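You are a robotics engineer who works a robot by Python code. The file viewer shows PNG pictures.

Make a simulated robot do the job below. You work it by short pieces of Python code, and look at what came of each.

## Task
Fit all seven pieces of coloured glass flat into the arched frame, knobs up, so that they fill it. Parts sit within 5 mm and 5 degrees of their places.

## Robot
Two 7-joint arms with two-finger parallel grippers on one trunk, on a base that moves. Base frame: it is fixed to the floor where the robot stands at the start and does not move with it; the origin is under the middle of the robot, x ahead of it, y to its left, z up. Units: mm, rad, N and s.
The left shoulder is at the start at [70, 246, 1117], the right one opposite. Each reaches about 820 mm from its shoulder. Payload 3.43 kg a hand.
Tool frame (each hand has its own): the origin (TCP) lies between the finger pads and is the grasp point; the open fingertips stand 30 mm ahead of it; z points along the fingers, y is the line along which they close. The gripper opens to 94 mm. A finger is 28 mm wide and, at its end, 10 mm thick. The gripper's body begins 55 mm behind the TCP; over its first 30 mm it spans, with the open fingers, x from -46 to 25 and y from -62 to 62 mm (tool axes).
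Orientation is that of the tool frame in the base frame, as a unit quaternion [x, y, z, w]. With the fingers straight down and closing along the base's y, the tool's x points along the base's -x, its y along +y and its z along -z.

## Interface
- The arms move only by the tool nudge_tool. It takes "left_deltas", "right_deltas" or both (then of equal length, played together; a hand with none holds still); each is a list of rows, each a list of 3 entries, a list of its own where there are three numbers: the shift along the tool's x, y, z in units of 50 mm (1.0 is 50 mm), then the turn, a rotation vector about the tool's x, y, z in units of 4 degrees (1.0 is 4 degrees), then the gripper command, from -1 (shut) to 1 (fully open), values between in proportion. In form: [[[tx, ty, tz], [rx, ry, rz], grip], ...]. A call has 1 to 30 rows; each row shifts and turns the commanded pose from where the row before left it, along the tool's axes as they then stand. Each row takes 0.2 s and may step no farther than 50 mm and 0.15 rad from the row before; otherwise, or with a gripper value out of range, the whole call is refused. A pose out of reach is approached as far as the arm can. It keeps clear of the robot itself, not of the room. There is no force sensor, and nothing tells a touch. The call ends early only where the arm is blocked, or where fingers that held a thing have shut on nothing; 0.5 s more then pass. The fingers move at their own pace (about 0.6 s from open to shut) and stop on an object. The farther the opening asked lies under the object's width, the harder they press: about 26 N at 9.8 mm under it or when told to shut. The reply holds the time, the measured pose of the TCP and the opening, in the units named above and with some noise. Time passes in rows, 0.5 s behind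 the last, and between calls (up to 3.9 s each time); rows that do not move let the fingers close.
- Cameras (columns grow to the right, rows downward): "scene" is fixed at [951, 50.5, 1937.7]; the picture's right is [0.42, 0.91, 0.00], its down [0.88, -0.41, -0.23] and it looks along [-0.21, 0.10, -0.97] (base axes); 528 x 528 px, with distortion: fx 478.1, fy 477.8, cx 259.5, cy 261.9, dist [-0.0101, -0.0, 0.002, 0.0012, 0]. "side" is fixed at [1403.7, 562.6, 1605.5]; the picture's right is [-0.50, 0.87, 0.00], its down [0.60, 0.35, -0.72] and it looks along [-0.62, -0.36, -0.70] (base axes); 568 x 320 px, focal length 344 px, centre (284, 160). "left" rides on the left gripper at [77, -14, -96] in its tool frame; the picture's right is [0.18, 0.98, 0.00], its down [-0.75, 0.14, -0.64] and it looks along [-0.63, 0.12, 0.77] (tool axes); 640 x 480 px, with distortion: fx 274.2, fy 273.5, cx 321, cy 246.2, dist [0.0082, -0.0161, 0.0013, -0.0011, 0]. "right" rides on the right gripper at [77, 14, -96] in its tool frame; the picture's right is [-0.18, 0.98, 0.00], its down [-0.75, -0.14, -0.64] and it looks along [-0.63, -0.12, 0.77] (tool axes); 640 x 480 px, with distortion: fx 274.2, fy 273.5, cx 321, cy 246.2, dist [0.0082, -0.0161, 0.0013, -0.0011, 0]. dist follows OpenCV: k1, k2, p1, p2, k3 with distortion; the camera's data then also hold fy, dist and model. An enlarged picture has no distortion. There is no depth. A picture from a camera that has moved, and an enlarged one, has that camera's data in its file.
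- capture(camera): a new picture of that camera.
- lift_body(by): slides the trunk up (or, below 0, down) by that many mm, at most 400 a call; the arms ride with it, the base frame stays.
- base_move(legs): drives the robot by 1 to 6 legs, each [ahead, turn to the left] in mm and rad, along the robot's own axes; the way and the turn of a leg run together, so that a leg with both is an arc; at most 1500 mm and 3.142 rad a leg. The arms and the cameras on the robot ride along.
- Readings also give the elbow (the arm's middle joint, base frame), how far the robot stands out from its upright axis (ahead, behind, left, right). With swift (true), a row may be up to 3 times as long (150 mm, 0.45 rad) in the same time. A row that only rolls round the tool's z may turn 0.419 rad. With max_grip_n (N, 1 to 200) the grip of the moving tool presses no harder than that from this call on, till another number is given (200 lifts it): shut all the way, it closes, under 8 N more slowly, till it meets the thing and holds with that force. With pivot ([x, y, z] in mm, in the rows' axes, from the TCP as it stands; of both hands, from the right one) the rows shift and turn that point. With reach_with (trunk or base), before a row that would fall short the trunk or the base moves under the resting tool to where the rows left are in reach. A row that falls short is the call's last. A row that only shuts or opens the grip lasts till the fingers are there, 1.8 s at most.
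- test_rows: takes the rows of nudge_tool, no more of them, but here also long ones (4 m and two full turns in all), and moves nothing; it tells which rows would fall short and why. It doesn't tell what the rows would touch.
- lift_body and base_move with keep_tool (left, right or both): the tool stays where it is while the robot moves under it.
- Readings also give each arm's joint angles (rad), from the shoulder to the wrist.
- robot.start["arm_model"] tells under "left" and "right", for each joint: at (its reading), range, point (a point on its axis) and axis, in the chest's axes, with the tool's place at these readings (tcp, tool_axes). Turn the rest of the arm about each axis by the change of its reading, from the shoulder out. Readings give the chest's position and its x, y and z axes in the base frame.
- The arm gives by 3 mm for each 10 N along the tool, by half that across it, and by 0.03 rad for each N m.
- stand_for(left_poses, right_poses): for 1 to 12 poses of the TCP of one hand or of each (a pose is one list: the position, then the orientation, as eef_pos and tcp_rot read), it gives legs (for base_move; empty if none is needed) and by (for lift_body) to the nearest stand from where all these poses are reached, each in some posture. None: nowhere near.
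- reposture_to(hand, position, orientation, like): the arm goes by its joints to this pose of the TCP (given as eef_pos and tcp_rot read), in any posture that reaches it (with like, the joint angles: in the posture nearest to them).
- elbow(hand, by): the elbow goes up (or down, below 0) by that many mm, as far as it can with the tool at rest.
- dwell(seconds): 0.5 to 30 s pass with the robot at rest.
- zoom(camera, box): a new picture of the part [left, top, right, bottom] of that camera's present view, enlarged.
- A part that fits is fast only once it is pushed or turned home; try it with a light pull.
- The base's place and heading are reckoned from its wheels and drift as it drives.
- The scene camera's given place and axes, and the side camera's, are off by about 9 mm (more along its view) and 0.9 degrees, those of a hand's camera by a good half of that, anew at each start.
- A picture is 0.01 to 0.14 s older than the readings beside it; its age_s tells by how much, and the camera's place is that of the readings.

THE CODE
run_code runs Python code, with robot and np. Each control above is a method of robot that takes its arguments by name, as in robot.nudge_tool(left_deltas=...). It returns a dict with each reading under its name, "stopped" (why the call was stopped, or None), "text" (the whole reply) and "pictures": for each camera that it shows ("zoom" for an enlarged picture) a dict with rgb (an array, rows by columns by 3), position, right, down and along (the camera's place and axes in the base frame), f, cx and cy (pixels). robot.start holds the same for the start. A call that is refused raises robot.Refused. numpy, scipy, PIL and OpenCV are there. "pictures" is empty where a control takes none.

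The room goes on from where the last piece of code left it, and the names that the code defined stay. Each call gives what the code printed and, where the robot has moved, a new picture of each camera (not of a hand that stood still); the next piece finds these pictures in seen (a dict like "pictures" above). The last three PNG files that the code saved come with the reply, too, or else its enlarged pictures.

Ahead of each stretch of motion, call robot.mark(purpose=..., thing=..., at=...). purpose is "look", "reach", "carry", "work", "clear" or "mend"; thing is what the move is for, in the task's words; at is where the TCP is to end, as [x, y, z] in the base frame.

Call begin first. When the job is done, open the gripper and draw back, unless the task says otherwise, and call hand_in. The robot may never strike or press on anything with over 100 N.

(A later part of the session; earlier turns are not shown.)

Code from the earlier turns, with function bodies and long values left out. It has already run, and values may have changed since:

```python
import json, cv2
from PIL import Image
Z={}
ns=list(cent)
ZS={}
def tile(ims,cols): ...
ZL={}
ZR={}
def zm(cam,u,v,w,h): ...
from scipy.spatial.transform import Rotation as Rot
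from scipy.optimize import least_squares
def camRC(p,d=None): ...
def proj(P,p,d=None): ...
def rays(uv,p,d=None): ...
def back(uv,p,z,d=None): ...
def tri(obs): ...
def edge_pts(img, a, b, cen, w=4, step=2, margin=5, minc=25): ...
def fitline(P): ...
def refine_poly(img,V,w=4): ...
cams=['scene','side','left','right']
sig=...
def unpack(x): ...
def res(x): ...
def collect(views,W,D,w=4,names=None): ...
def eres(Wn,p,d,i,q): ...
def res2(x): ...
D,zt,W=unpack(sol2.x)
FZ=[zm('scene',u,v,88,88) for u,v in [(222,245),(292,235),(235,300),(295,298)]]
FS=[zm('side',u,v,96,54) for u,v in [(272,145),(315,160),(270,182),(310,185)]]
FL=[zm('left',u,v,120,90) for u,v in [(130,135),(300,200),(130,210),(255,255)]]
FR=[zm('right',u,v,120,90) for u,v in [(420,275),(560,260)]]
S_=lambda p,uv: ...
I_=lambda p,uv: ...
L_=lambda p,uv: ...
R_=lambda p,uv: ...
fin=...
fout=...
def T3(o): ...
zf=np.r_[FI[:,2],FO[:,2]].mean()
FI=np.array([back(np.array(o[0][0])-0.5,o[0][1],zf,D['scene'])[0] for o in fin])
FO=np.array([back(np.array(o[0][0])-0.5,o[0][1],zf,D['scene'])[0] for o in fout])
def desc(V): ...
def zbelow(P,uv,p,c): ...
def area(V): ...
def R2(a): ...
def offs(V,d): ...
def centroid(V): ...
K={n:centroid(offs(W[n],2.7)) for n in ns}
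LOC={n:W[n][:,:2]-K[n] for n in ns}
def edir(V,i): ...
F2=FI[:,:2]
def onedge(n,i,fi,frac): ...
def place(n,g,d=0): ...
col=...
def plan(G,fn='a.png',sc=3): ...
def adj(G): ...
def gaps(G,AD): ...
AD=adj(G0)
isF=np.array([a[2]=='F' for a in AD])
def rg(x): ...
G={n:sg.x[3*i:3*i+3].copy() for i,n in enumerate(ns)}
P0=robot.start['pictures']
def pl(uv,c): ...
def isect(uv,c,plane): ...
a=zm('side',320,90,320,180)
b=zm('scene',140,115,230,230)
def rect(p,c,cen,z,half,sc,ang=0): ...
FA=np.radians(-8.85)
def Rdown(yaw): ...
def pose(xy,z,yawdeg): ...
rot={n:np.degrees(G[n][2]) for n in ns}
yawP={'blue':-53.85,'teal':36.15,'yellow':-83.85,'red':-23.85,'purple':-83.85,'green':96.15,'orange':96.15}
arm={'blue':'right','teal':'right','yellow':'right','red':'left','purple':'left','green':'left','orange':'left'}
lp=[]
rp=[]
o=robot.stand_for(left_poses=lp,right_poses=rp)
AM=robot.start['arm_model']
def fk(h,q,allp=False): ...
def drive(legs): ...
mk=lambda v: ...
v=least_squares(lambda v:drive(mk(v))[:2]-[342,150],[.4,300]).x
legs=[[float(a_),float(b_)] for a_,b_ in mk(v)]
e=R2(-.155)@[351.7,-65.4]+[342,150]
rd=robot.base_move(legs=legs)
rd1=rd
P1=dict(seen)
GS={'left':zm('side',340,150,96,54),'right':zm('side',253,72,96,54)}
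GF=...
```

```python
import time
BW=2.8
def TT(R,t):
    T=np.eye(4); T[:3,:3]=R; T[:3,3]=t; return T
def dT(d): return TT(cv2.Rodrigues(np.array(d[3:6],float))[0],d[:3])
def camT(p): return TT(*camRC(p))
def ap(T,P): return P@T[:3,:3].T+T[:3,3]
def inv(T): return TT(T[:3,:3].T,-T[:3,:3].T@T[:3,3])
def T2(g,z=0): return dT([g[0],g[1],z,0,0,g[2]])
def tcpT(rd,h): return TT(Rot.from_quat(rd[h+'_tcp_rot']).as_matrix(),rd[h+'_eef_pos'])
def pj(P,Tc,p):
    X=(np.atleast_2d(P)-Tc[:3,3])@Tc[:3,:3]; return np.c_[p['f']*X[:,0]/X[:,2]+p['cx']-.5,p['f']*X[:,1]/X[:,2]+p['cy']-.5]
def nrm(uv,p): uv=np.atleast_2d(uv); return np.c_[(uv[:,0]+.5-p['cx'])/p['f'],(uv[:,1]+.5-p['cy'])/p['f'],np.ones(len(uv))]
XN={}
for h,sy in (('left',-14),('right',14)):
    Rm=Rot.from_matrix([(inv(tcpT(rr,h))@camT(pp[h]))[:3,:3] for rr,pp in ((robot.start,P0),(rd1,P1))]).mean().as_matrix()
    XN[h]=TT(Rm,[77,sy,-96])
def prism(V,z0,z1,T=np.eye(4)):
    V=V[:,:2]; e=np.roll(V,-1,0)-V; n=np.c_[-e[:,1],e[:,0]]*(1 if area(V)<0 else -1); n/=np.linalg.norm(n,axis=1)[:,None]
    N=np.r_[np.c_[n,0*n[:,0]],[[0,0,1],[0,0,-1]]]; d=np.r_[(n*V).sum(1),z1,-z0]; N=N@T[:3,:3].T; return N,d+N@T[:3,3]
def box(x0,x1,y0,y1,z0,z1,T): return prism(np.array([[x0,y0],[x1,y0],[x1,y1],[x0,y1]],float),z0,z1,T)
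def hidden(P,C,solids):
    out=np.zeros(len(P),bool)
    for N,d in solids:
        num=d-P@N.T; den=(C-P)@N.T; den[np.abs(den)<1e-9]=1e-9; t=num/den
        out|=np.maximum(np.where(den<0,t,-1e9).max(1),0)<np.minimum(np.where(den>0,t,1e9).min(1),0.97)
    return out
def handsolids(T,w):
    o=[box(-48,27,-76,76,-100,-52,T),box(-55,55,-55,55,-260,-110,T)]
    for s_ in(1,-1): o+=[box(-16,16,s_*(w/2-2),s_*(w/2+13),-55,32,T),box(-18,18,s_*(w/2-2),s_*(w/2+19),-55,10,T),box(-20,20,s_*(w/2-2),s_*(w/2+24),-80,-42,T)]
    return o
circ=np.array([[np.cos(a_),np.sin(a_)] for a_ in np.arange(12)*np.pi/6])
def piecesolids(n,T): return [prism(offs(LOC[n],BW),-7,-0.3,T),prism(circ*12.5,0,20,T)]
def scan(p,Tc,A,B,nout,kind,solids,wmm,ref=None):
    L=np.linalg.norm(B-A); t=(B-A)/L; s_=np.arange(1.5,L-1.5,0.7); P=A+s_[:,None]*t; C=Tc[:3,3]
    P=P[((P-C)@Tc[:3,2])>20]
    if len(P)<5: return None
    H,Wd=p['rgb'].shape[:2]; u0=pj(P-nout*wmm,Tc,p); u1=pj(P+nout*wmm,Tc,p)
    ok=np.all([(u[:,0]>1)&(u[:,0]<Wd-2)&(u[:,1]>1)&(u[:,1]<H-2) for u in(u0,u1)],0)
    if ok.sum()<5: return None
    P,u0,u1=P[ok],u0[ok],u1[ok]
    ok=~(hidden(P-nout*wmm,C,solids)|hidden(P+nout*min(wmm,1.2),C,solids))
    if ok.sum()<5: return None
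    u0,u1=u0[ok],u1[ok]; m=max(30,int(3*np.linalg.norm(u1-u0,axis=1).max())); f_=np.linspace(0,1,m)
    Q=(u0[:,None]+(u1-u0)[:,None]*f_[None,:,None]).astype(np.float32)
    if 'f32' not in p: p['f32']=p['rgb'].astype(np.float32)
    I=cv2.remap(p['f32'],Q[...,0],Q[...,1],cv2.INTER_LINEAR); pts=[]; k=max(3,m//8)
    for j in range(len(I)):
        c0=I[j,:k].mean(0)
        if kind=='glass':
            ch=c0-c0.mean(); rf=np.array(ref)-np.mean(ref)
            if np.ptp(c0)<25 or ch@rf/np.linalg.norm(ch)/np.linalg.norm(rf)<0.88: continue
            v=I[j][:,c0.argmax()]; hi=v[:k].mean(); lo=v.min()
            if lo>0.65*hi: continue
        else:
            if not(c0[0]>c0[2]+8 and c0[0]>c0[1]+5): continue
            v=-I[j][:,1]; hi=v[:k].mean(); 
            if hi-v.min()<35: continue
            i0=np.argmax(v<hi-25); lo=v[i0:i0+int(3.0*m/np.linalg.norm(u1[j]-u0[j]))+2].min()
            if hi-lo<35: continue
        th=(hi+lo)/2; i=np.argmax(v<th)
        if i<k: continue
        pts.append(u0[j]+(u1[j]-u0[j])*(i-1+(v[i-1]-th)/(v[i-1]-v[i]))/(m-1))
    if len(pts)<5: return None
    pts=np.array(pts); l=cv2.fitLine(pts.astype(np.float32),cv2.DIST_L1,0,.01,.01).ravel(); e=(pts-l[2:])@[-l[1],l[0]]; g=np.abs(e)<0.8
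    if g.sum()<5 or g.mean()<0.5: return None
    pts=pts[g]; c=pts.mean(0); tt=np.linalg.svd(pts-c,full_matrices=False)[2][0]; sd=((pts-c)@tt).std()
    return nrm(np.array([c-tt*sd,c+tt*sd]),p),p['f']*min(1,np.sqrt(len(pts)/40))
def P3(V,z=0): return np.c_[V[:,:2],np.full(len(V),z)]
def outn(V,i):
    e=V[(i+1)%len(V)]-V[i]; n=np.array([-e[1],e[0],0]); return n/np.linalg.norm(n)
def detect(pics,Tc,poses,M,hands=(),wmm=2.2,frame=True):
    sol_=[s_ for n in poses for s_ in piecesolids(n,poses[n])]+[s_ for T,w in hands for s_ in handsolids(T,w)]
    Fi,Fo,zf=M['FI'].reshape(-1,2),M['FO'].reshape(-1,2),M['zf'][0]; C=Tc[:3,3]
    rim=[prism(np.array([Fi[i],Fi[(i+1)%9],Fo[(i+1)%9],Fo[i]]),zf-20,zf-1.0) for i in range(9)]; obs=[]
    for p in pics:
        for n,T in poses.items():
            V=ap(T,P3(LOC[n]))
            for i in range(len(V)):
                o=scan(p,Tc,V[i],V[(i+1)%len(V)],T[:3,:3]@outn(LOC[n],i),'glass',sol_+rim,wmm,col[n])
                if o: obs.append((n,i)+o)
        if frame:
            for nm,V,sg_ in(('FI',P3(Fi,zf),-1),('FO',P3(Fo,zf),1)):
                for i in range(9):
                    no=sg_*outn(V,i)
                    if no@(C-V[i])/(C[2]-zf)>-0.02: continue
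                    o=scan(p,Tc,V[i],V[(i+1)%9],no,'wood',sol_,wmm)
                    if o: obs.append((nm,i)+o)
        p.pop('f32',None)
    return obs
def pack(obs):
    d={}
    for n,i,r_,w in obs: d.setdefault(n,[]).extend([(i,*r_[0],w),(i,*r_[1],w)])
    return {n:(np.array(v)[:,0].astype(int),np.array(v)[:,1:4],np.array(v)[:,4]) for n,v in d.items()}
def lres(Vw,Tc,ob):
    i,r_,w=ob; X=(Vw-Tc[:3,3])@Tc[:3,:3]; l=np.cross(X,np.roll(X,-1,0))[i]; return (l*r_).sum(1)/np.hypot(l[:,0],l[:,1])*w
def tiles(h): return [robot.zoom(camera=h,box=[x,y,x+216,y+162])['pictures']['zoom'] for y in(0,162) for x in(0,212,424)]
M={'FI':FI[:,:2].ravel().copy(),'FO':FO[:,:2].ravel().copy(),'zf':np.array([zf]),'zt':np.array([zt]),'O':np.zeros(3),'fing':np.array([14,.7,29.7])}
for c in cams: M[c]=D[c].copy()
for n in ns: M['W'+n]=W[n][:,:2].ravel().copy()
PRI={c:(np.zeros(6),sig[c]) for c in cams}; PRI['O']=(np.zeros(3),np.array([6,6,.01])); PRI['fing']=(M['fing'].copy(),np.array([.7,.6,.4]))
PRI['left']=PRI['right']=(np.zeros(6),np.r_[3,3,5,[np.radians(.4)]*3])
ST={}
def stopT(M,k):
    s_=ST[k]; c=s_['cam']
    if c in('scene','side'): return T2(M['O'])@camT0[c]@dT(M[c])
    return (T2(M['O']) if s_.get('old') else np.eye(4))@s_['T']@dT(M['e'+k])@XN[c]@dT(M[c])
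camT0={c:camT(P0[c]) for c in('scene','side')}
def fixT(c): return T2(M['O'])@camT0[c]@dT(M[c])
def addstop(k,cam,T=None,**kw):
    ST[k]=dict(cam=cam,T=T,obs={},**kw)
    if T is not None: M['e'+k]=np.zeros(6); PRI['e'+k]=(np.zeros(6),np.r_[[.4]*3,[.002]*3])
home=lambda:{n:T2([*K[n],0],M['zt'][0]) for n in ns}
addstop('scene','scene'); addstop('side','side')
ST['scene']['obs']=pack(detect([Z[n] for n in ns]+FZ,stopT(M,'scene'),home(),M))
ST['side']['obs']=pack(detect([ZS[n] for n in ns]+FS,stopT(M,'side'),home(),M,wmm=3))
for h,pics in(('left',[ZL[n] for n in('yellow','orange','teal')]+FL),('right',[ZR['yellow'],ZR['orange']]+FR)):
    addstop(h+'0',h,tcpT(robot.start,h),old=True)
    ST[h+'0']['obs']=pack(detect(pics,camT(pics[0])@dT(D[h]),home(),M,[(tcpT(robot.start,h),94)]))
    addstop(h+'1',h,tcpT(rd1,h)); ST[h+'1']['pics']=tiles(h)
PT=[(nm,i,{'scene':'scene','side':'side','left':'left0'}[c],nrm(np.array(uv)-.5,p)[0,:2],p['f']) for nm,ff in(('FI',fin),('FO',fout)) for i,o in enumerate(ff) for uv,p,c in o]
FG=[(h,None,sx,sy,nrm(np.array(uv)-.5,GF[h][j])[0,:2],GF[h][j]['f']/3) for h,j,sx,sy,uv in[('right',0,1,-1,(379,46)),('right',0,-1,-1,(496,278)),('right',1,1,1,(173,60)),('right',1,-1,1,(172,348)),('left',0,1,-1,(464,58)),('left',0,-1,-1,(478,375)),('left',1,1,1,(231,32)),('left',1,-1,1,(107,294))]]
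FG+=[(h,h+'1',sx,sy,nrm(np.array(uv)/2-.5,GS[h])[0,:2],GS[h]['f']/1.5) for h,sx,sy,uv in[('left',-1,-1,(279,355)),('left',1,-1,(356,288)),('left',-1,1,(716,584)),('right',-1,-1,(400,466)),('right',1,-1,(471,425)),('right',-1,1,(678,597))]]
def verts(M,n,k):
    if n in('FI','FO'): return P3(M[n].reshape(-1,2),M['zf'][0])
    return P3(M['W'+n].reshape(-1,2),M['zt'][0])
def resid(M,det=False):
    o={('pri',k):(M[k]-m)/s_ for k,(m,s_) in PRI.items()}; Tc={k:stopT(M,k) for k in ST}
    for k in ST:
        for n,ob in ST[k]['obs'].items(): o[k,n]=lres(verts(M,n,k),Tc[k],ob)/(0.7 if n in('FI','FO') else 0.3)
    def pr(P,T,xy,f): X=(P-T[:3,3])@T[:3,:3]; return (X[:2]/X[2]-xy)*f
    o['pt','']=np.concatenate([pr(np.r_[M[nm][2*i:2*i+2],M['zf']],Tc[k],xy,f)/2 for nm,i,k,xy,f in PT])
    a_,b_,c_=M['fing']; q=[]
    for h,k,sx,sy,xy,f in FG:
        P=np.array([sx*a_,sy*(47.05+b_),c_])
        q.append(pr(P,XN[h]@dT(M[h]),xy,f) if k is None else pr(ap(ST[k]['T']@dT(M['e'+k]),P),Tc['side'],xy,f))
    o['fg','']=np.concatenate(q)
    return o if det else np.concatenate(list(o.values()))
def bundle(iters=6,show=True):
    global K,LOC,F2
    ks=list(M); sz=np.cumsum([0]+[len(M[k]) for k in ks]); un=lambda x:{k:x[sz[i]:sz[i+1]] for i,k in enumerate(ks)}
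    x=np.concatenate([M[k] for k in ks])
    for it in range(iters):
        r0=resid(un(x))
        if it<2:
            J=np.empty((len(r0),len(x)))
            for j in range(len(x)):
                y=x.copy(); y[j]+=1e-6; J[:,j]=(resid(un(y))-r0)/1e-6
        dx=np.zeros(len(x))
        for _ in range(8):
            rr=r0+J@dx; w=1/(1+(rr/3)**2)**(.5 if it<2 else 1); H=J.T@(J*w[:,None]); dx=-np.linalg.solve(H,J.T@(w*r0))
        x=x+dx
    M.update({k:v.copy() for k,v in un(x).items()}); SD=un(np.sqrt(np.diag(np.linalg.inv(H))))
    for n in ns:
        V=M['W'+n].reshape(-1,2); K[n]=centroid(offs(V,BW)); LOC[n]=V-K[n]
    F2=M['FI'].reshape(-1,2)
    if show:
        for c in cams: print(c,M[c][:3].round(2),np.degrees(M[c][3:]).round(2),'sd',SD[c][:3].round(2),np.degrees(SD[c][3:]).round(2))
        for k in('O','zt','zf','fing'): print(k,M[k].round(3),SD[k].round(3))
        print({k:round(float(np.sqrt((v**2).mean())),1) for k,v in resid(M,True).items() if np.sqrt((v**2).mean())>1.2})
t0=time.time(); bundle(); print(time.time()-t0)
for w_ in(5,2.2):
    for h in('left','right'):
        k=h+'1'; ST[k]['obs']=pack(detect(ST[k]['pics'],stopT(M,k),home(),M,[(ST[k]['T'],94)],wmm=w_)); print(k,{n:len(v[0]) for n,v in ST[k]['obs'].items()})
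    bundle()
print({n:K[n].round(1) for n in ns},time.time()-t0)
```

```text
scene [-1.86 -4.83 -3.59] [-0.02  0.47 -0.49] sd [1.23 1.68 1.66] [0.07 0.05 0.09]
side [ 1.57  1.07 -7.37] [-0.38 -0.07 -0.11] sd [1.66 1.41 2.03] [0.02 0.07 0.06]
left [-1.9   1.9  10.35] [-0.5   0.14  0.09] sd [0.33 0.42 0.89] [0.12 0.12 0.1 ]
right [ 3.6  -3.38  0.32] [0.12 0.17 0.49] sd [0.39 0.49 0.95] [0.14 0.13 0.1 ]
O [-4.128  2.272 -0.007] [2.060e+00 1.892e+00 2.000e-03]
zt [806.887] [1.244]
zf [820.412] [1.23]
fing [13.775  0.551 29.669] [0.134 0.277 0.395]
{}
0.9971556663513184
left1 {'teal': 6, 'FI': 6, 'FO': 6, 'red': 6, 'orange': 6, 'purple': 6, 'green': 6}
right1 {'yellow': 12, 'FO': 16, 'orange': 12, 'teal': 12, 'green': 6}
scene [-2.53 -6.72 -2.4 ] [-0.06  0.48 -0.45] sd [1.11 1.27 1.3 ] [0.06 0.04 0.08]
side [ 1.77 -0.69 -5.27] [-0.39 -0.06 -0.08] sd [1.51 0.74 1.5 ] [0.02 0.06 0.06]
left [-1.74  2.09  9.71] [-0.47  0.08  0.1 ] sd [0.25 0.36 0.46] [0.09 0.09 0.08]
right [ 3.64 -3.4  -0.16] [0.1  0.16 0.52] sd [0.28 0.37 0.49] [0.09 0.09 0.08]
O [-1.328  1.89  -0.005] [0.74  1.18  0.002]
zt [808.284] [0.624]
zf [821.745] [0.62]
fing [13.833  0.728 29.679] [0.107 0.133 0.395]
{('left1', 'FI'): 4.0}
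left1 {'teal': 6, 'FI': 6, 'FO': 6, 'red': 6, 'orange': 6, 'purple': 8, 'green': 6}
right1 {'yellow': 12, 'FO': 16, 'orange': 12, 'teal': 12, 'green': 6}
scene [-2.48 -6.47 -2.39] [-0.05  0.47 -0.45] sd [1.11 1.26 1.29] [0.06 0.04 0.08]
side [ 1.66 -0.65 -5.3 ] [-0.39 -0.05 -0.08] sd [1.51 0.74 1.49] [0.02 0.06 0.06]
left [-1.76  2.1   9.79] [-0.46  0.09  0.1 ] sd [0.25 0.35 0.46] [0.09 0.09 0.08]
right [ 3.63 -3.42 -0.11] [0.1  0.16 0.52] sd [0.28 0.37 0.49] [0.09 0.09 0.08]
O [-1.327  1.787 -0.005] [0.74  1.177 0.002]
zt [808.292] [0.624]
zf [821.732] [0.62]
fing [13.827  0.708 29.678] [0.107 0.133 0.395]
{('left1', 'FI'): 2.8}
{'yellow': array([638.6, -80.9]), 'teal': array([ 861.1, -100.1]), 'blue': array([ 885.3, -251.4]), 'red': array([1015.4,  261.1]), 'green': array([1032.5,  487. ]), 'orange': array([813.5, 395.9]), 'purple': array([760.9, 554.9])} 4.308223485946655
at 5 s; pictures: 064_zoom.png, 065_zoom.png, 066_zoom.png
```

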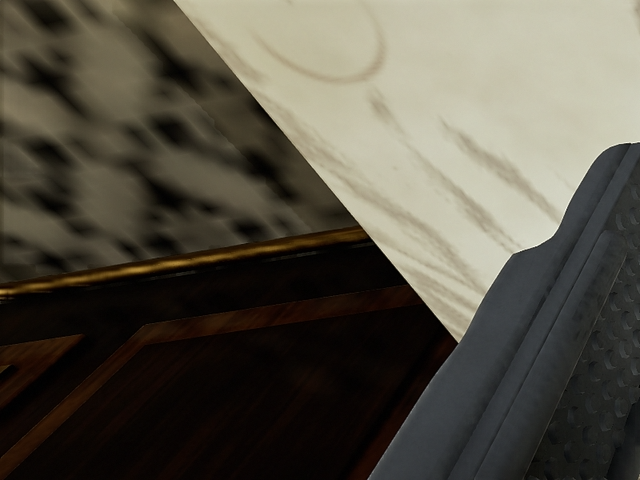

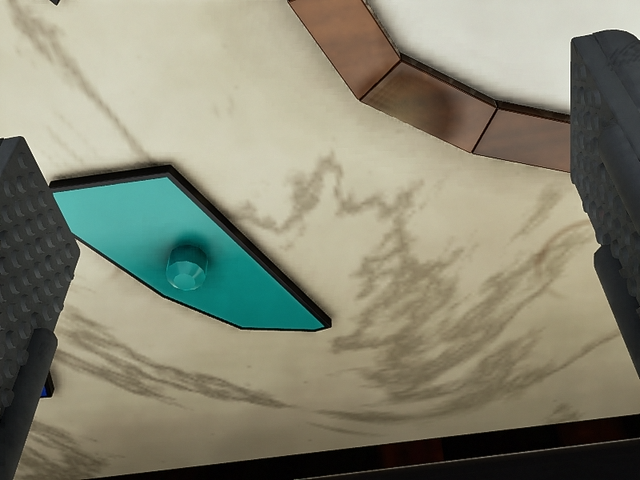

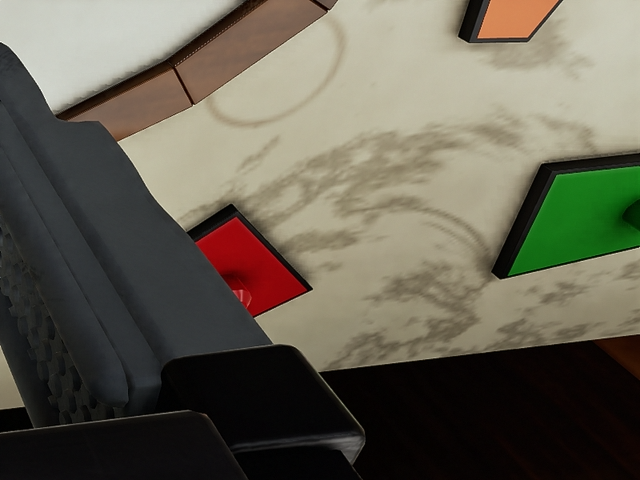

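```python
o=resid(M,True)
for k in ST:
    for n in('FI','FO'):
        if (k,n) in o: print(k,n,[(int(i),round(float(e*.7),1)) for i,e in zip(ST[k]['obs'][n][0],o[k,n])])
def layout():
    global G,FA
    sg=least_squares(rg,np.r_[np.concatenate([G[n] for n in ns]),1,1]); G={n:sg.x[3*i:3*i+3].copy() for i,n in enumerate(ns)}
    FA=(edir(F2,1)+edir(F2,0)-np.pi/2)/2
    print(sg.x[-2:].round(2),np.abs(sg.fun).max().round(2),np.degrees(FA).round(2),{n:(*G[n][:2].round(1).tolist(),round(float(np.degrees(G[n][2])),2)) for n in ns})
layout(); desc(F2)
def yawof(T): return np.arctan2(-T[0,1],T[1,1])
def TD(p,yaw): return TT(Rdown(yaw).as_matrix(),p)
def rows_from(T0,Ts,gs):
    o=[]
    for T,g in zip(Ts,gs):
        d=inv(T0)@T; o.append([(d[:3,3]/50).tolist(),(np.degrees(Rot.from_matrix(d[:3,:3]).as_rotvec())/4).tolist(),float(g)]); T0=T
    return o
CMD={h:tcpT(rd,h) for h in('left','right')}
def test(h,seq):
    Ts=[]
    for n,yp in seq:
        yp=np.radians(yp); Ts+=[TD([*K[n],842],yp-G[n][2]),TD([*K[n],900],yp-G[n][2]),TD([*G[n][:2],856],yp)]
    print(h,seq,robot.test_rows(**{h+'_deltas':rows_from(CMD[h],Ts,[1]*len(Ts))})['text'])
test('right',[('blue',-54),('teal',36),('yellow',-84)])
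test('right',[('blue',-84),('teal',6),('yellow',-114)])
test('right',[('blue',-24),('teal',66),('yellow',-54)])
test('left',[('red',-24),('purple',-54),('green',96),('orange',96)])
test('left',[('red',-54),('purple',-84),('green',66),('orange',66)])
test('left',[('red',-54),('purple',-114),('green',36),('orange',66)])
Image.fromarray(np.zeros((8,8,3),np.uint8)).save('a.png')
```

```text
scene FI [(5, 0.1), (5, 0.1), (6, -0.0), (6, -0.2), (7, 0.0), (7, 0.0), (4, -0.4), (4, -0.1), (5, -0.1), (5, -0.2)]
scene FO [(8, 0.0), (8, -0.2), (1, 0.2), (1, 0.2), (2, -0.0), (2, 0.0), (0, -0.5), (0, -0.1), (8, 0.2), (8, -0.1), (0, -0.1), (0, 0.0), (1, 0.2), (1, 0.4), (2, 0.3), (2, 0.3), (8, 0.1), (8, 0.0), (1, -0.1), (1, -0.0), (2, -0.4), (2, -0.4)]
side FI [(2, -0.2), (2, 0.2), (3, -0.4), (3, -0.2), (6, 0.1), (6, 0.0), (1, -0.4), (1, 0.3), (1, 0.2), (1, 0.1), (2, -0.3), (2, 0.2), (3, -0.1), (3, -0.5), (4, -0.5), (4, -0.3), (5, 0.0), (5, 0.0), (6, 0.1), (6, 0.1), (1, -0.3), (1, 0.3), (2, -0.2), (2, 0.2), (3, -0.3), (3, -0.3), (4, -0.5), (4, -0.4)]
side FO [(0, -0.1), (0, -0.2), (7, -0.0), (7, -0.1), (8, 0.0), (8, -0.1), (7, 0.0), (7, -0.0), (0, -0.2), (0, -0.2), (7, 0.0), (7, -0.0), (8, 0.0), (8, -0.1), (0, -0.2), (0, -0.1), (7, 0.1), (7, 0.1), (0, -0.1), (0, -0.1)]
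left0 FI [(0, 0.0), (0, -0.1), (0, 0.1), (0, 0.2)]
left0 FO [(8, -0.0), (8, -0.2), (1, -0.3), (1, -0.2), (8, 0.0), (8, -0.1), (1, -0.2), (1, -0.1), (8, -0.1), (8, -0.2), (1, -0.4), (1, 0.1), (2, 0.2), (2, 0.2)]
left1 FI [(2, -0.1), (2, 0.2), (3, 0.3), (3, 0.2), (4, 3.8), (4, 2.9)]
left1 FO [(4, -0.6), (4, -0.0), (5, -0.2), (5, 0.1), (6, 0.1), (6, 0.1)]
right0 FI [(8, 0.1), (8, -0.1), (0, -0.2), (0, -0.2)]
right0 FO [(1, -0.1), (1, -0.1)]
right1 FO [(8, -0.3), (8, 0.1), (1, -0.2), (1, -0.2), (2, -0.2), (2, -0.2), (5, -0.3), (5, -0.2), (6, -0.0), (6, -0.1), (7, -0.4), (7, -0.4), (3, -0.2), (3, -0.1), (4, -0.1), (4, -0.1)]
[1.17 1.25] 0.18 -9.18 {'yellow': (653.3, 194.8, -123.48), 'teal': (805.6, 206.3, 80.08), 'blue': (638.4, 103.7, -84.71), 'red': (677.7, 272.4, -39.97), 'green': (712.5, 111.1, 162.38), 'orange': (741.7, 222.3, 99.61), 'purple': (778.3, 94.4, -49.71)}
L [260.7 140.3  46.   53.3  76.5  76.5  53.6  46.2 139.8] ang [ 90.1  89.9 157.1 150.9 165.4 133.4 165.  151.3 156.9] dir [  80.9   -9.2  -32.1  -61.2  -75.8 -122.4 -137.4 -166.1  170.8]
right [('blue', -54), ('teal', 36), ('yellow', -84)] right hand would fall short: row 1, 2, 3 (row 1: joint 7 at its end (1 is at the shoulder); short by 199.0 mm and 0.349 rad; another posture of the arm reaches the last pose; with reach_with the robot looks for a place from which the rows are in reach)
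right [('blue', -84), ('teal', 6), ('yellow', -114)] right hand would fall short: row 1, 2, 3 (row 1: joint 7 at its end (1 is at the shoulder); short by 93.0 mm and 0.035 rad; another posture of the arm reaches the last pose; with reach_with the robot looks for a place from which the rows are in reach)
right [('blue', -24), ('teal', 66), ('yellow', -54)] right hand would fall short: row 1, 2, 3, 6, 7, 8, 9 (row 1: joint 7 at its end (1 is at the shoulder); short by 263.0 mm and 0.768 rad; another posture of the arm reaches the last pose; with reach_with the robot looks for a place from which the rows are in reach)
left [('red', -24), ('purple', -54), ('green', 96), ('orange', 96)] left hand would fall short: row 9, 10 (row 9: the arm would meet the other arm; short by 33.0 mm and 0.192 rad; another posture of the arm reaches the last pose; with reach_with the robot looks for a place from which the rows are in reach)
left [('red', -54), ('purple', -84), ('green', 66), ('orange', 66)] left hand would fall short: row 9 (row 9: the arm would meet the other arm; short by 33.0 mm and 0.192 rad; another posture of the arm reaches the last pose; with reach_with the robot looks for a place from which the rows are in reach)
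left [('red', -54), ('purple', -114), ('green', 36), ('orange', 66)] left hand would fall short: row 9 (row 9: the arm would meet the other arm; short by 26.0 mm and 0.157 rad; another posture of the arm reaches the last pose; with reach_with the robot looks for a place from which the rows are in reach)
at 5 s; pictures: scene, side, a.png
```

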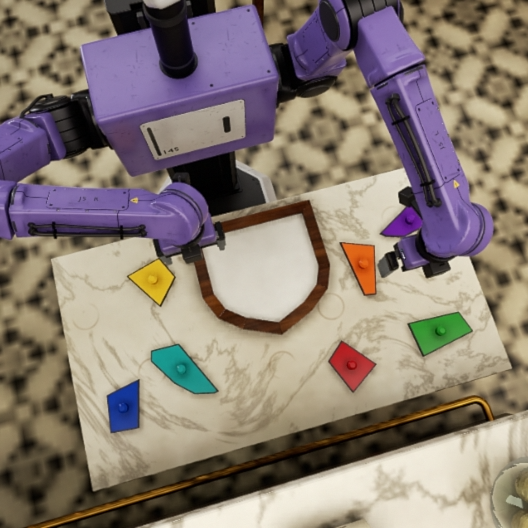

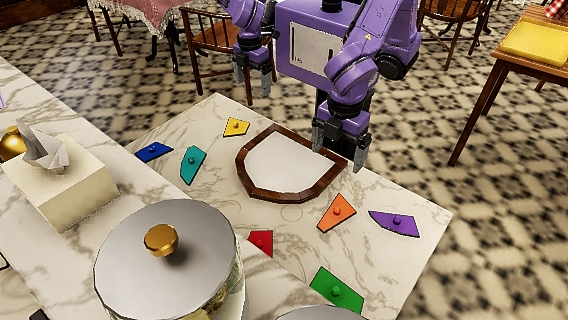

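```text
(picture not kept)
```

```python
test('right',[('yellow',-114),('teal',-24),('blue',-114)])
test('right',[('yellow',-144),('teal',-54),('blue',-144)])
def layout(gf=0.8):
    global G,FA
    wt=np.repeat(np.where(isF,1,.7),2)
    sg=least_squares(lambda x:rg(np.r_[x,gf])*wt,np.r_[np.concatenate([G[n] for n in ns]),1]); G={n:sg.x[3*i:3*i+3].copy() for i,n in enumerate(ns)}
    FA=(edir(F2,1)+edir(F2,0)-np.pi/2)/2
    print(sg.x[-1].round(2),np.abs(sg.fun).max().round(2),np.degrees(FA).round(2),{n:(*G[n][:2].round(1).tolist(),round(float(np.degrees(G[n][2])),2)) for n in ns})
layout()
ss=lambda u:(lambda v:v*v*(3-2*v))(np.clip(u,0,1))
gcmd=lambda w:w/47.05-1
def path(T0,T1,ztop=None,dyaw=None,up=.25,dn=.25,h0=.1,h1=.9,vmax=42,wmax=.135,nmin=2):
    # one flowing arc: rises first, travels and turns, comes down at the end
    u=np.linspace(0,1,400); p0,p1=T0[:3,3],T1[:3,3]
    if dyaw is None: dyaw=(yawof(T1)-yawof(T0)+np.pi)%(2*np.pi)-np.pi
    s_=ss((u-h0)/(h1-h0))
    z=p0[2]+(p1[2]-p0[2])*ss(u) if ztop is None else p0[2]+(ztop-p0[2])*ss(u/up)+(p1[2]-ztop)*ss((u-1+dn)/dn)
    P=np.c_[p0[:2]+s_[:,None]*(p1-p0)[:2],z]
    c=np.r_[0,np.cumsum(np.maximum(np.linalg.norm(np.diff(P,axis=0),axis=1)/vmax,np.abs(dyaw)*np.diff(s_)/wmax)+1e-9)]
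    for N in range(nmin,60):
        v=np.minimum(1,np.minimum(np.arange(1,N+1)*.35,np.arange(N,0,-1)*.3))
        if v.sum()>=c[-1]: break
    uu=np.interp(np.cumsum(v)/v.sum()*c[-1],c,u); R0=Rot.from_matrix(T0[:3,:3])
    rest=((Rot.from_euler('z',dyaw)*R0).inv()*Rot.from_matrix(T1[:3,:3])).as_rotvec()
    return [TT((Rot.from_euler('z',dyaw*np.interp(a_,u,s_))*R0*Rot.from_rotvec(rest*np.interp(a_,u,s_))).as_matrix(),[np.interp(a_,u,P[:,j]) for j in range(3)]) for a_ in uu]
GR={'left':1.,'right':1.}
def go(h,Ts,g=None,**kw):
    global rd
    gs=[GR[h]]*len(Ts) if g is None else ([g]*len(Ts) if np.isscalar(g) else g)
    rd=robot.nudge_tool(**{h+'_deltas':rows_from(CMD[h],Ts,gs)},**kw); CMD[h]=Ts[-1].copy(); GR[h]=gs[-1]; rep(h,len(Ts))
def rep(h,N=0):
    T=tcpT(rd,h); print(h,'rows',N,'stopped',rd['stopped'],'t',rd['time'],'pos',T[:3,3],'err',(T[:3,3]-CMD[h][:3,3]).round(2),'rot err deg',np.degrees(Rot.from_matrix(T[:3,:3]@CMD[h][:3,:3].T).as_rotvec()).round(2),'w',rd[h+'_width'],'q',rd[h+'_joint angles'],'chest',rd['chest position'],'elbow',rd[h+'_elbow'])
def mark(pu,n,T): robot.mark(purpose=pu,thing=n+' piece of glass',at=[round(float(v),1) for v in T[:3,3]])
def gyaw(n,near):
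    y0=FA+np.pi/12-G[n][2]; return y0+np.round((np.radians(near)-y0)/(np.pi/6))*np.pi/6
Ts=path(CMD['right'],TD([*K['yellow'],880],gyaw('yellow',-20)),h0=0,h1=.85)
print(np.array([[*T[:3,3],np.degrees(yawof(T))] for T in Ts]).round(1))
```

```text
right [('yellow', -114), ('teal', -24), ('blue', -114)] every row is in reach
right [('yellow', -144), ('teal', -54), ('blue', -144)] every row is in reach
1.65 0.24 -9.18 {'yellow': (652.9, 194.8, -123.46), 'teal': (806.1, 206.4, 80.03), 'blue': (637.9, 103.3, -84.69), 'red': (677.3, 272.9, -39.98), 'green': (712.4, 110.8, 162.41), 'orange': (741.8, 222.6, 99.57), 'purple': (778.6, 94.0, -49.68)}
[[ 675.8   30.8 1055.5   -9.5]
 [ 669.9   13.3 1035.2  -11.2]
 [ 661.8  -11.  1005.6  -13.7]
 [ 654.   -34.5  975.3  -16.1]
 [ 646.6  -56.6  943.9  -18.3]
 [ 640.8  -74.   913.9  -20. ]
 [ 638.6  -80.9  891.7  -20.7]
 [ 638.6  -80.9  880.   -20.7]]
at 5 s; pictures: scene, side
```

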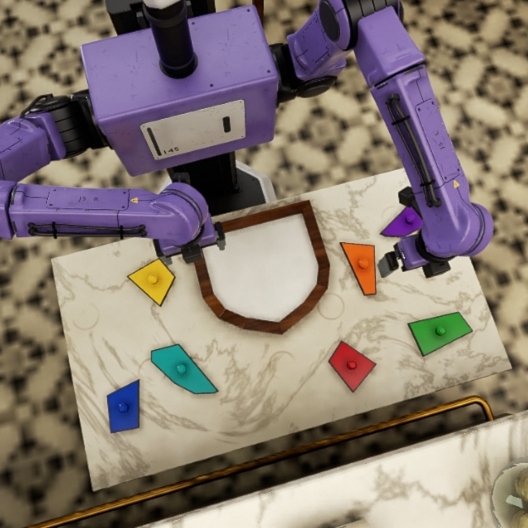

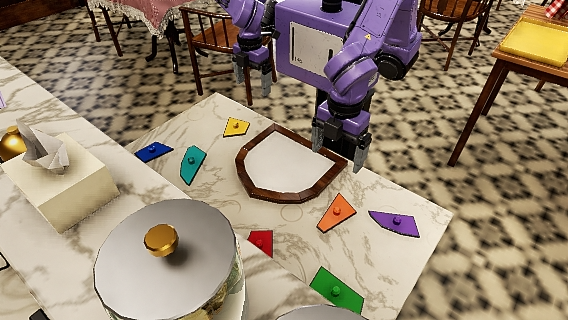

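```python
for h in CMD: CMD[h]=TD(CMD[h][:3,3],-0.1502)
OPEN=gcmd(44)
T1=TD([*K['yellow'],872],gyaw('yellow',-20)); Ts=path(CMD['right'],T1,h0=0,h1=.85)
mark('reach','yellow',TD([*K['yellow'],841],0))
go('right',Ts,list(np.linspace(1,OPEN,len(Ts)+1)[1:]))
ONT=list(ns)
def look(h,k):
    addstop(k,h,tcpT(rd,h)); ST[k]['pics']=tiles(h); ST[k]['w']=rd[h+'_width']
    for w_ in(4,1.8):
        hm=home(); ST[k]['obs']=pack(detect(ST[k]['pics'],stopT(M,k),{n:hm[n] for n in ONT},M,[(ST[k]['T'],ST[k]['w'])],wmm=w_)); bundle(4,show=w_<2)
    print(k,{n:len(v[0]) for n,v in ST[k]['obs'].items()},'pose corr',M['e'+k][:3].round(2),np.degrees(M['e'+k][3:]).round(2))
look('right','ry0')
print('knob in tool',ap(inv(ST['ry0']['T']@dT(M['ery0'])),np.r_[K['yellow'],M['zt']]),K['yellow'])
def sidezoom(P,w=96):
    u,v=proj(np.array(P,float),P0['side'],M['side'])[0]; return zm('side',np.clip(u,w/2,568-w/2),np.clip(v,w*9/32,320-w*9/32),w,w*9/16)
sz=sidezoom([*K['yellow'],840]); Image.fromarray(cv2.resize(sz['rgb'],None,fx=1.5,fy=1.5)).save('a.png')
```

```text
right rows 8 stopped None t 7.4 pos [638.8 -81.6 870.7] err [ 0.24 -0.73 -1.3 ] rot err deg [0.13 0.09 0.09] w 44.2 q [2.215, 0.97, 0.719, 2.443, 1.211, 1.318, -1.981] chest [340.9, 154.3, 1117.5] elbow [496.3, -350.0, 1208.7]
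scene [-2.04 -5.84 -4.23] [-0.05  0.47 -0.47] sd [1.09 1.23 1.07] [0.06 0.04 0.08]
side [ 1.76  0.17 -7.55] [-0.39 -0.07 -0.1 ] sd [1.48 0.68 1.22] [0.02 0.06 0.06]
left [-1.8   2.12  9.58] [-0.47  0.11  0.07] sd [0.25 0.35 0.45] [0.09 0.08 0.08]
right [ 3.65 -3.42 -0.48] [0.08 0.15 0.51] sd [0.26 0.36 0.46] [0.08 0.08 0.07]
O [-1.948  0.741 -0.004] [6.050e-01 1.036e+00 1.000e-03]
zt [807.641] [0.558]
zf [821.145] [0.561]
fing [13.856  0.802 29.682] [0.107 0.128 0.395]
{('left1', 'FI'): 2.8}
ry0 {'yellow': 10, 'FI': 6} pose corr [ 0.22  0.28 -0.28] [ 0.02 -0.04  0.04]
knob in tool [-0.26086468 -0.84932053 63.33757662] [638.57028394 -82.03627515]
at 7 s; pictures: scene, right, side, a.png
```

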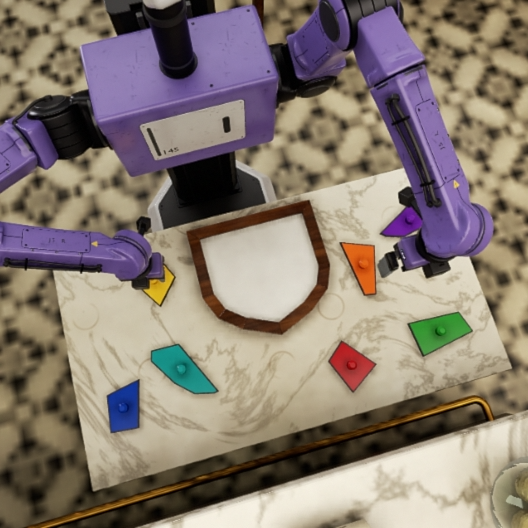

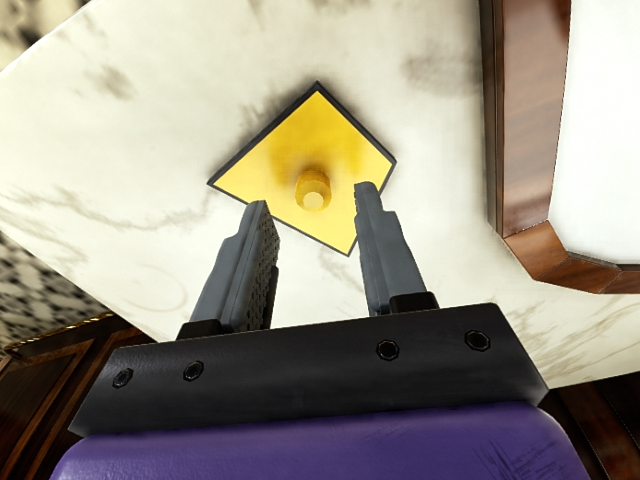

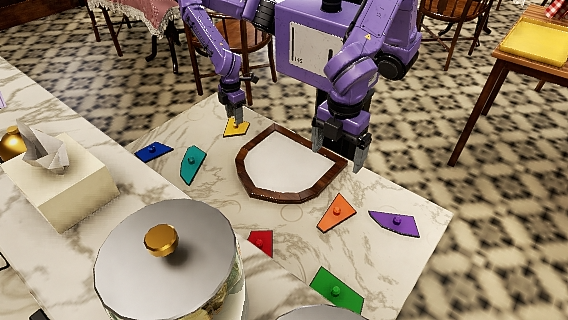

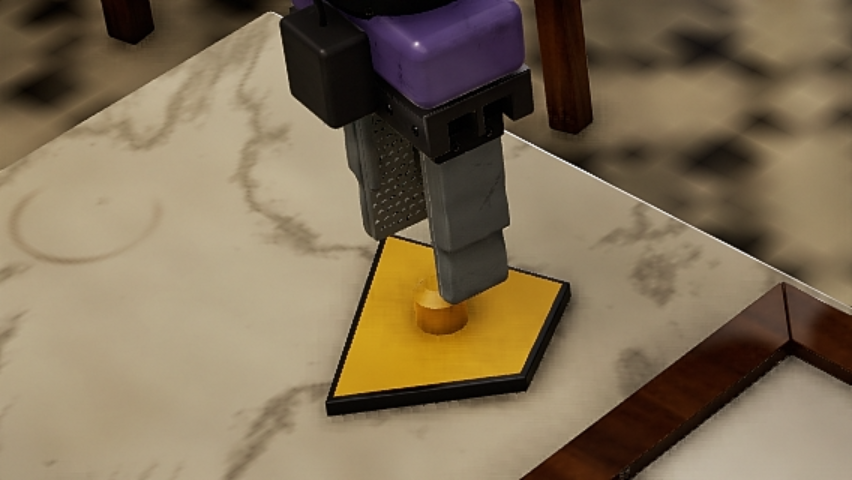

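```python
layout()
def grasp(h,n,kt,dyaw=0):
    d=CMD[h][:3,:3]@(np.array(kt)-[0,0,33]); T1=TD(CMD[h][:3,3]+d,yawof(CMD[h])+dyaw); Ts=path(CMD[h],T1,h0=0,h1=.6,nmin=3)
    mark('reach',n,T1); go(h,Ts+[T1],[GR[h]]*len(Ts)+[-1])
def fitpose(n,obs,Tc,T0,sg=(5,5,5,.05,.05,.1)):
    f=lambda d:np.r_[lres(ap(T0@dT(d),P3(LOC[n])),Tc,obs)/.3,d/np.array(sg)]
    s_=least_squares(f,np.zeros(6),loss='soft_l1',f_scale=2,x_scale=[1,1,1,.01,.01,.01]); return T0@dT(s_.x),np.sqrt((s_.fun[:-6]**2).mean())
def inhand(h,n,pics,H0):
    T=tcpT(rd,h); Tc=T@XN[h]@dT(M[h]); Tp=T@H0
    for w_ in(4,2.5,1.5):
        ob=pack(detect(pics,Tc,{n:Tp},M,[(T,rd[h+'_width'])],wmm=w_,frame=False))[n]; Tp,e=fitpose(n,ob,Tc,Tp)
    H=inv(T)@Tp; print(n,'in hand',H[:3,3].round(2),'piece rotvec deg (world)',np.degrees(Rot.from_matrix(Tp[:3,:3]).as_euler('zxy')).round(2),'edges',sorted(set(ob[0].tolist())),'rms',e.round(1)); return H
grasp('right','yellow',ap(inv(ST['ry0']['T']@dT(M['ery0'])),np.r_[K['yellow'],M['zt']]))
pics=tiles('right'); HH=inhand('right','yellow',pics,inv(tcpT(rd,'right'))@home()['yellow'])
def show(P,h=None):
    ims=[sidezoom(P)['rgb']]
    if h: ims.append(zm(h,320,200,400,300)['rgb'])
    Image.fromarray(tile(ims,len(ims))).save('a.png')
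show([*K['yellow'],830],'right')
```

```text
1.65 0.25 -9.12 {'yellow': (652.6, 194.3, -123.47), 'teal': (806.2, 206.0, 80.05), 'blue': (637.7, 102.6, -84.69), 'red': (677.0, 272.5, -39.97), 'green': (712.4, 110.2, 162.41), 'orange': (741.7, 222.2, 99.58), 'purple': (778.8, 93.4, -49.71)}
right rows 4 stopped None t 9.3 pos [639.  -84.  840.9] err [ 0.49 -2.24 -0.76] rot err deg [0.02 0.11 0.21] w 21.1 q [2.131, 0.939, 0.684, 2.414, 1.138, 1.244, -1.923] chest [340.8, 154.3, 1117.5] elbow [508.9, -342.5, 1197.4]
yellow in hand [ 0.93  0.06 32.35] piece rotvec deg (world) [ 0.08 -0.1   0.07] edges [0, 1, 2, 3] rms 0.1
at 9 s; pictures: scene, right, side, a.png
```

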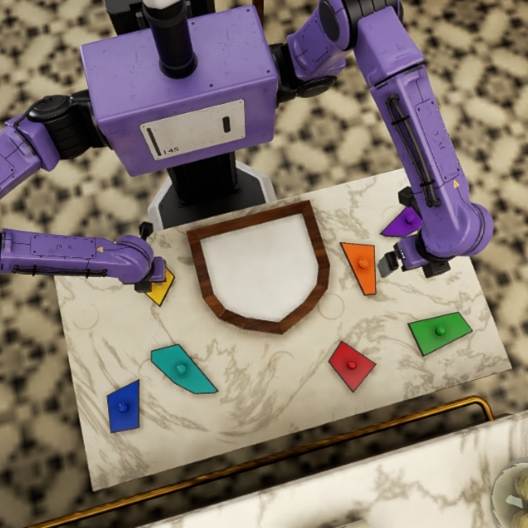

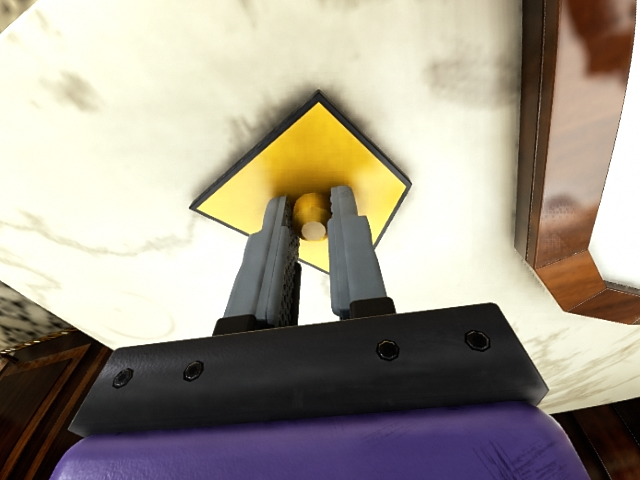

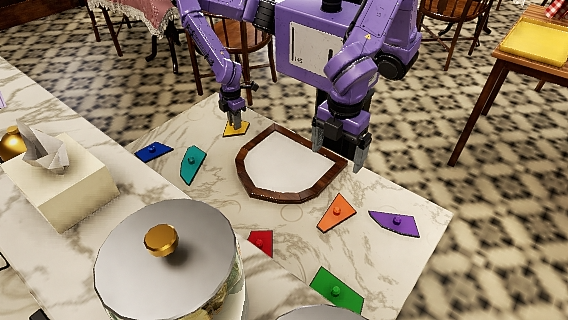

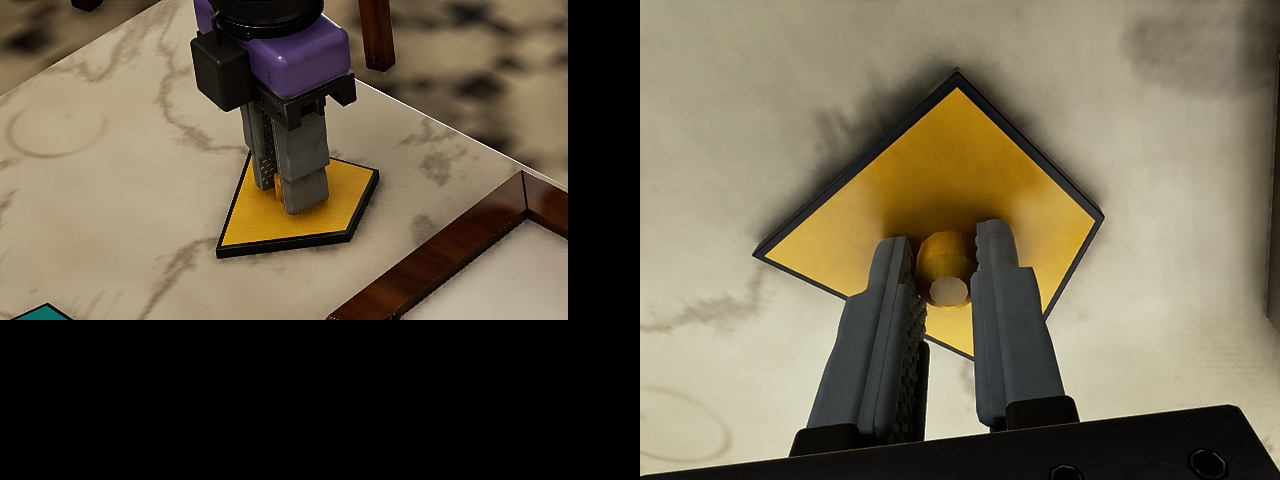

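```python
PL={}
def flat(T): return TD(T[:3,3],yawof(T))
def carry(h,n,off=(0,0),ztop=905,clear=4.5):
    ONT.remove(n); g=G[n].copy(); g[:2]+=R2(FA)@off
    T1=flat(T2(g,M['zf'][0]+7.2+clear)@inv(HH)); dy=yawof(T1)-yawof(CMD[h]); dy+=2*np.pi*np.round((G[n][2]-dy)/(2*np.pi))
    Ts=path(CMD[h],T1,ztop=ztop,dyaw=dy,up=.22,dn=.22,h0=.1,h1=.88)
    t=robot.test_rows(**{h+'_deltas':rows_from(CMD[h],Ts,[-1]*len(Ts))})['text']; print(t)
    if 'every row' not in t: ONT.append(n); raise RuntimeError(t)
    mark('carry',n,flat(T2(G[n],M['zf'][0])@inv(HH))); go(h,Ts,-1)
def scenezoom(P,w=88):
    u,v=proj(np.array(P,float),P0['scene'],M['scene'])[0]; return zm('scene',u,v,w,w)
def xyyaw(T): return np.r_[T[:2,3],np.arctan2(T[1,0],T[0,0])]
def showgaps(GG,only=None):
    full={**G,**GG}
    print('  gaps',[(a_[0][:3]+'-'+a_[2][:3],g.round(1).tolist()) for a_,g in zip(AD,gaps(full,AD)) if a_[0] in GG and(a_[2] in GG or a_[2]=='F') and(only is None or only in(a_[0],a_[2]))])
def measure(h,n):
    global HH,TP,TE,MO
    T=tcpT(rd,h); X=XN[h]@dT(M[h]); pics=tiles(h); P=(T@HH)[:3,3]; sp=[sidezoom(P)]; cp=[scenezoom(P)]
    H0=inhand(h,n,pics,HH); hm=home(); stat={**{m:hm[m] for m in ONT},**PL}; x=np.zeros(12)
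    def f(x,det=False):
        Tt=T@dT(x[:6]); Tp=Tt@H0@dT(x[6:]); o={'pri':x/np.r_[.8,.8,.6,.002,.002,.003,2,2,2,.02,.02,.02]}
        for m,ob in oh.items():
            V=verts(M,m,0) if m in('FI','FO') else ap(Tp if m==n else stat[m],P3(LOC[m]))
            o[m]=lres(V,Tt@X,ob)/(.3 if m==n else 1.0)
        for c,ob in of.items():
            if ob is not None: o[c]=lres(ap(Tp,P3(LOC[n])),fixT(c),ob)/.4
        return o if det else np.concatenate(list(o.values()))
    for w_ in(3,1.5):
        Tt=T@dT(x[:6]); po={**stat,n:Tt@H0@dT(x[6:])}; hs=[(Tt,rd[h+'_width'])]
        oh=pack(detect(pics,Tt@X,po,M,hs,wmm=w_)); of={c:pack(detect(p,fixT(c),po,M,hs,wmm=max(w_,2.2),frame=False)).get(n) for c,p in(('side',sp),('scene',cp))}
        s_=least_squares(f,x,loss='cauchy',f_scale=3,x_scale=np.tile([1,1,1,.01,.01,.01],2)); x=s_.x
    TE=T@dT(x[:6]); HH=H0@dT(x[6:]); TP=TE@HH; MO=(oh,of,pics)
    print('  rms',{k:(len(v),round(float(np.sqrt((v**2).mean())),1)) for k,v in f(x,True).items()},'tcp corr',(TE[:3,3]-T[:3,3]).round(2),'sd',np.sqrt(np.diag(np.linalg.inv(s_.jac.T@s_.jac)))[:3].round(2))
    g=xyyaw(TP); V=ap(TP,P3(offs(LOC[n],BW)))
    print('  off (frame axes)',(R2(-FA)@(g[:2]-G[n][:2])).round(2),'yaw',np.degrees((g[2]-G[n][2]+np.pi)%(2*np.pi)-np.pi).round(2),'top above rim',(TP[2,3]-M['zf'][0]).round(2),(V[:,2]-M['zf'][0]).round(1))
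    showgaps({**{m:xyyaw(PL[m]) for m in PL},n:g},n)
    Image.fromarray(tile([sp[0]['rgb'],zm(h,320,190,480,360)['rgb']],2)).save('a.png')
carry('right','yellow',off=(2.5,0),ztop=890)
measure('right','yellow')
```

```text
every row is in reach
right rows 20 stopped stopped in row 5 (right hand): the held thing left the tool; the commanded pose is now the measured one t 10.7 pos [641.4 -39.8 888.1] err [ -12.84 -233.23   22.9 ] rot err deg [ -0.25   0.34 103.82] w 0.0 q [2.157, 0.827, 0.876, 2.423, 1.281, 1.34, -1.527] chest [340.9, 154.7, 1117.5] elbow [530.4, -320.7, 1220.3]
yellow in hand [ 5.57 -3.8  32.5 ] piece rotvec deg (world) [-1.92 -0.57  0.  ] edges [0] rms 0.1
  rms {'pri': (12, 0.3), 'yellow': (10, 0.1), 'FI': (6, 0.1), 'FO': (6, 0.2)} tcp corr [0.31 0.04 0.24] sd [0.52 0.43 0.5 ]
  off (frame axes) [  19.38 -232.43] yaw 121.54 top above rim 33.78 [34.  33.5 33.5 34. ]
  gaps [('yel-F', [124.6, 28.0])]
at 11 s; pictures: scene, right, side, a.png
```

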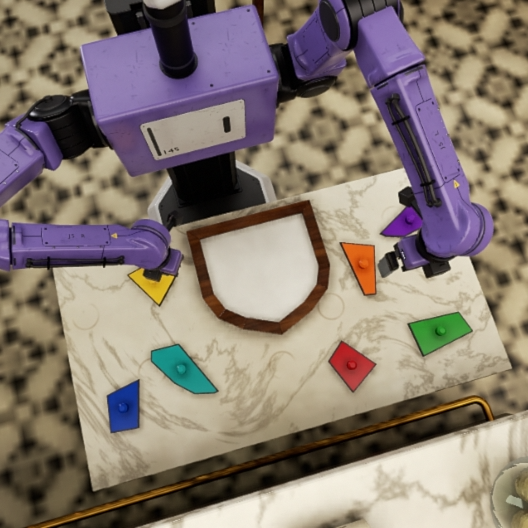

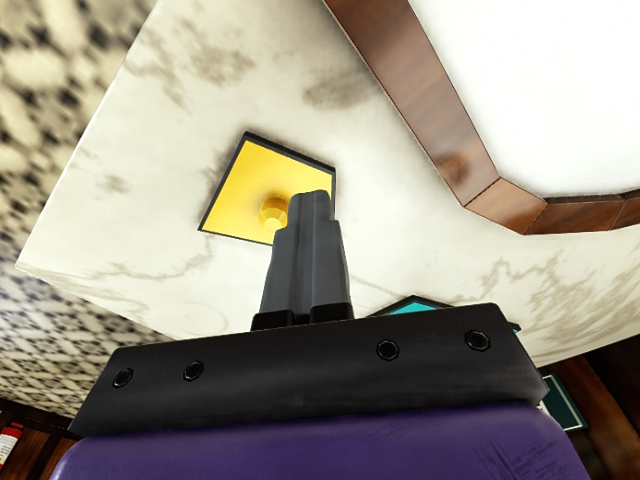

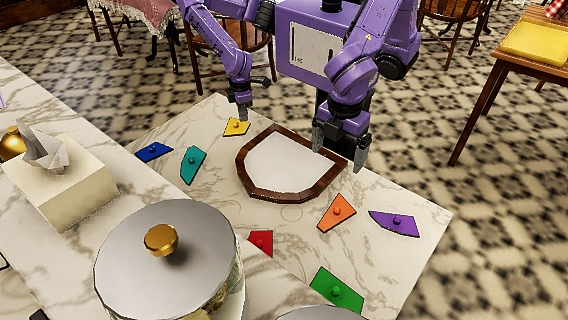

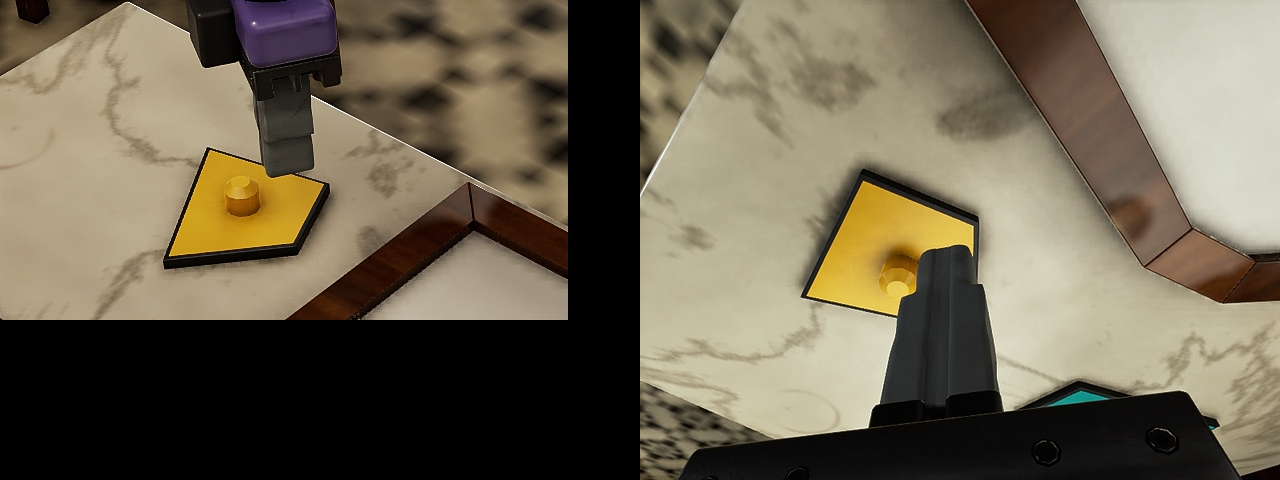

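```python
print(rd['text'])
ONT.append('yellow'); CMD['right']=tcpT(rd,'right')
def locate(n,T0,flatp=True):
    P=T0[:3,3]; pp={'side':[sidezoom(P)],'scene':[scenezoom(P)]}; hs=[(tcpT(rd,h),rd[h+'_width']) for h in CMD]; Tp=T0
    sg=np.array([9,9,3,.03,.03,.2])
    for w_ in(5,3,2.2):
        of={c:pack(detect(p,fixT(c),{**PL,n:Tp},M,hs,wmm=w_,frame=False)).get(n) for c,p in pp.items()}
        f=lambda d:np.concatenate([d/sg]+[lres(ap(T0@dT(d),P3(LOC[n])),fixT(c),ob)/.3 for c,ob in of.items() if ob is not None])
        s_=least_squares(f,np.zeros(6),loss='soft_l1',f_scale=2,x_scale=[1,1,1,.01,.01,.01]); Tp=T0@dT(s_.x)
    print(n,'shift',(Tp[:3,3]-P).round(2),'rot',np.degrees(s_.x[3:]).round(2),{c:(None if ob is None else sorted(set(ob[0].tolist()))) for c,ob in of.items()},'rms',np.sqrt((s_.fun**2).mean()).round(1)); return Tp
Ty=locate('yellow',home()['yellow'])
Image.fromarray(tile([pics[1]['rgb'],ST['ry0']['pics'][1]['rgb'],pics[4]['rgb'],ST['ry0']['pics'][4]['rgb']],2)).save('a.png')
z1=zm('left',377,200,60,45); z2=zm('right',273,213,80,60); z3=zm('side',336,291,32,18)
Image.fromarray(tile([z1['rgb'],z2['rgb'],z3['rgb']],2)).save('b.png')
```

```text
time: 10.7
left_eef_pos: [877.0, 392.5, 1105.5]
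left_tcp_rot: [0.075, 0.997, 0.0, 0.001]
left_width: 94.1
left_joint angles: [2.864, 0.007, -0.182, 1.66, 0.456, -1.429, 0.216]
left_elbow: [552.4, 379.4, 1386.5]
right_eef_pos: [641.4, -39.8, 888.1]
right_tcp_rot: [0.344, 0.939, -0.003, 0.001]
right_width: 0.0
right_joint angles: [2.157, 0.827, 0.876, 2.423, 1.281, 1.34, -1.527]
right_elbow: [530.4, -320.7, 1220.3]
right joints allow a turn about the tool's z of: [4.712, -1.396]
trunk travel left (down, up): [-697.0, 143.0]
robot x, y, heading: [340.0, 158.2, -0.152]
stands out: [544.0, 272.0, 377.0, 520.0]
chest position: [340.9, 154.7, 1117.5]
chest axes: [[0.9888, -0.1492, -0.0001], [0.1492, 0.9888, -0.0004], [0.0002, 0.0004, 1.0]]
stopped in row 5 (right hand): the held thing left the tool; the commanded pose is now the measured one
yellow shift [-1.12  0.48 -0.06] rot [-0.01  0.06 -1.88] {'side': [0, 1, 2, 3], 'scene': [2, 3]} rms 0.1
at 11 s; pictures: a.png, b.png
```

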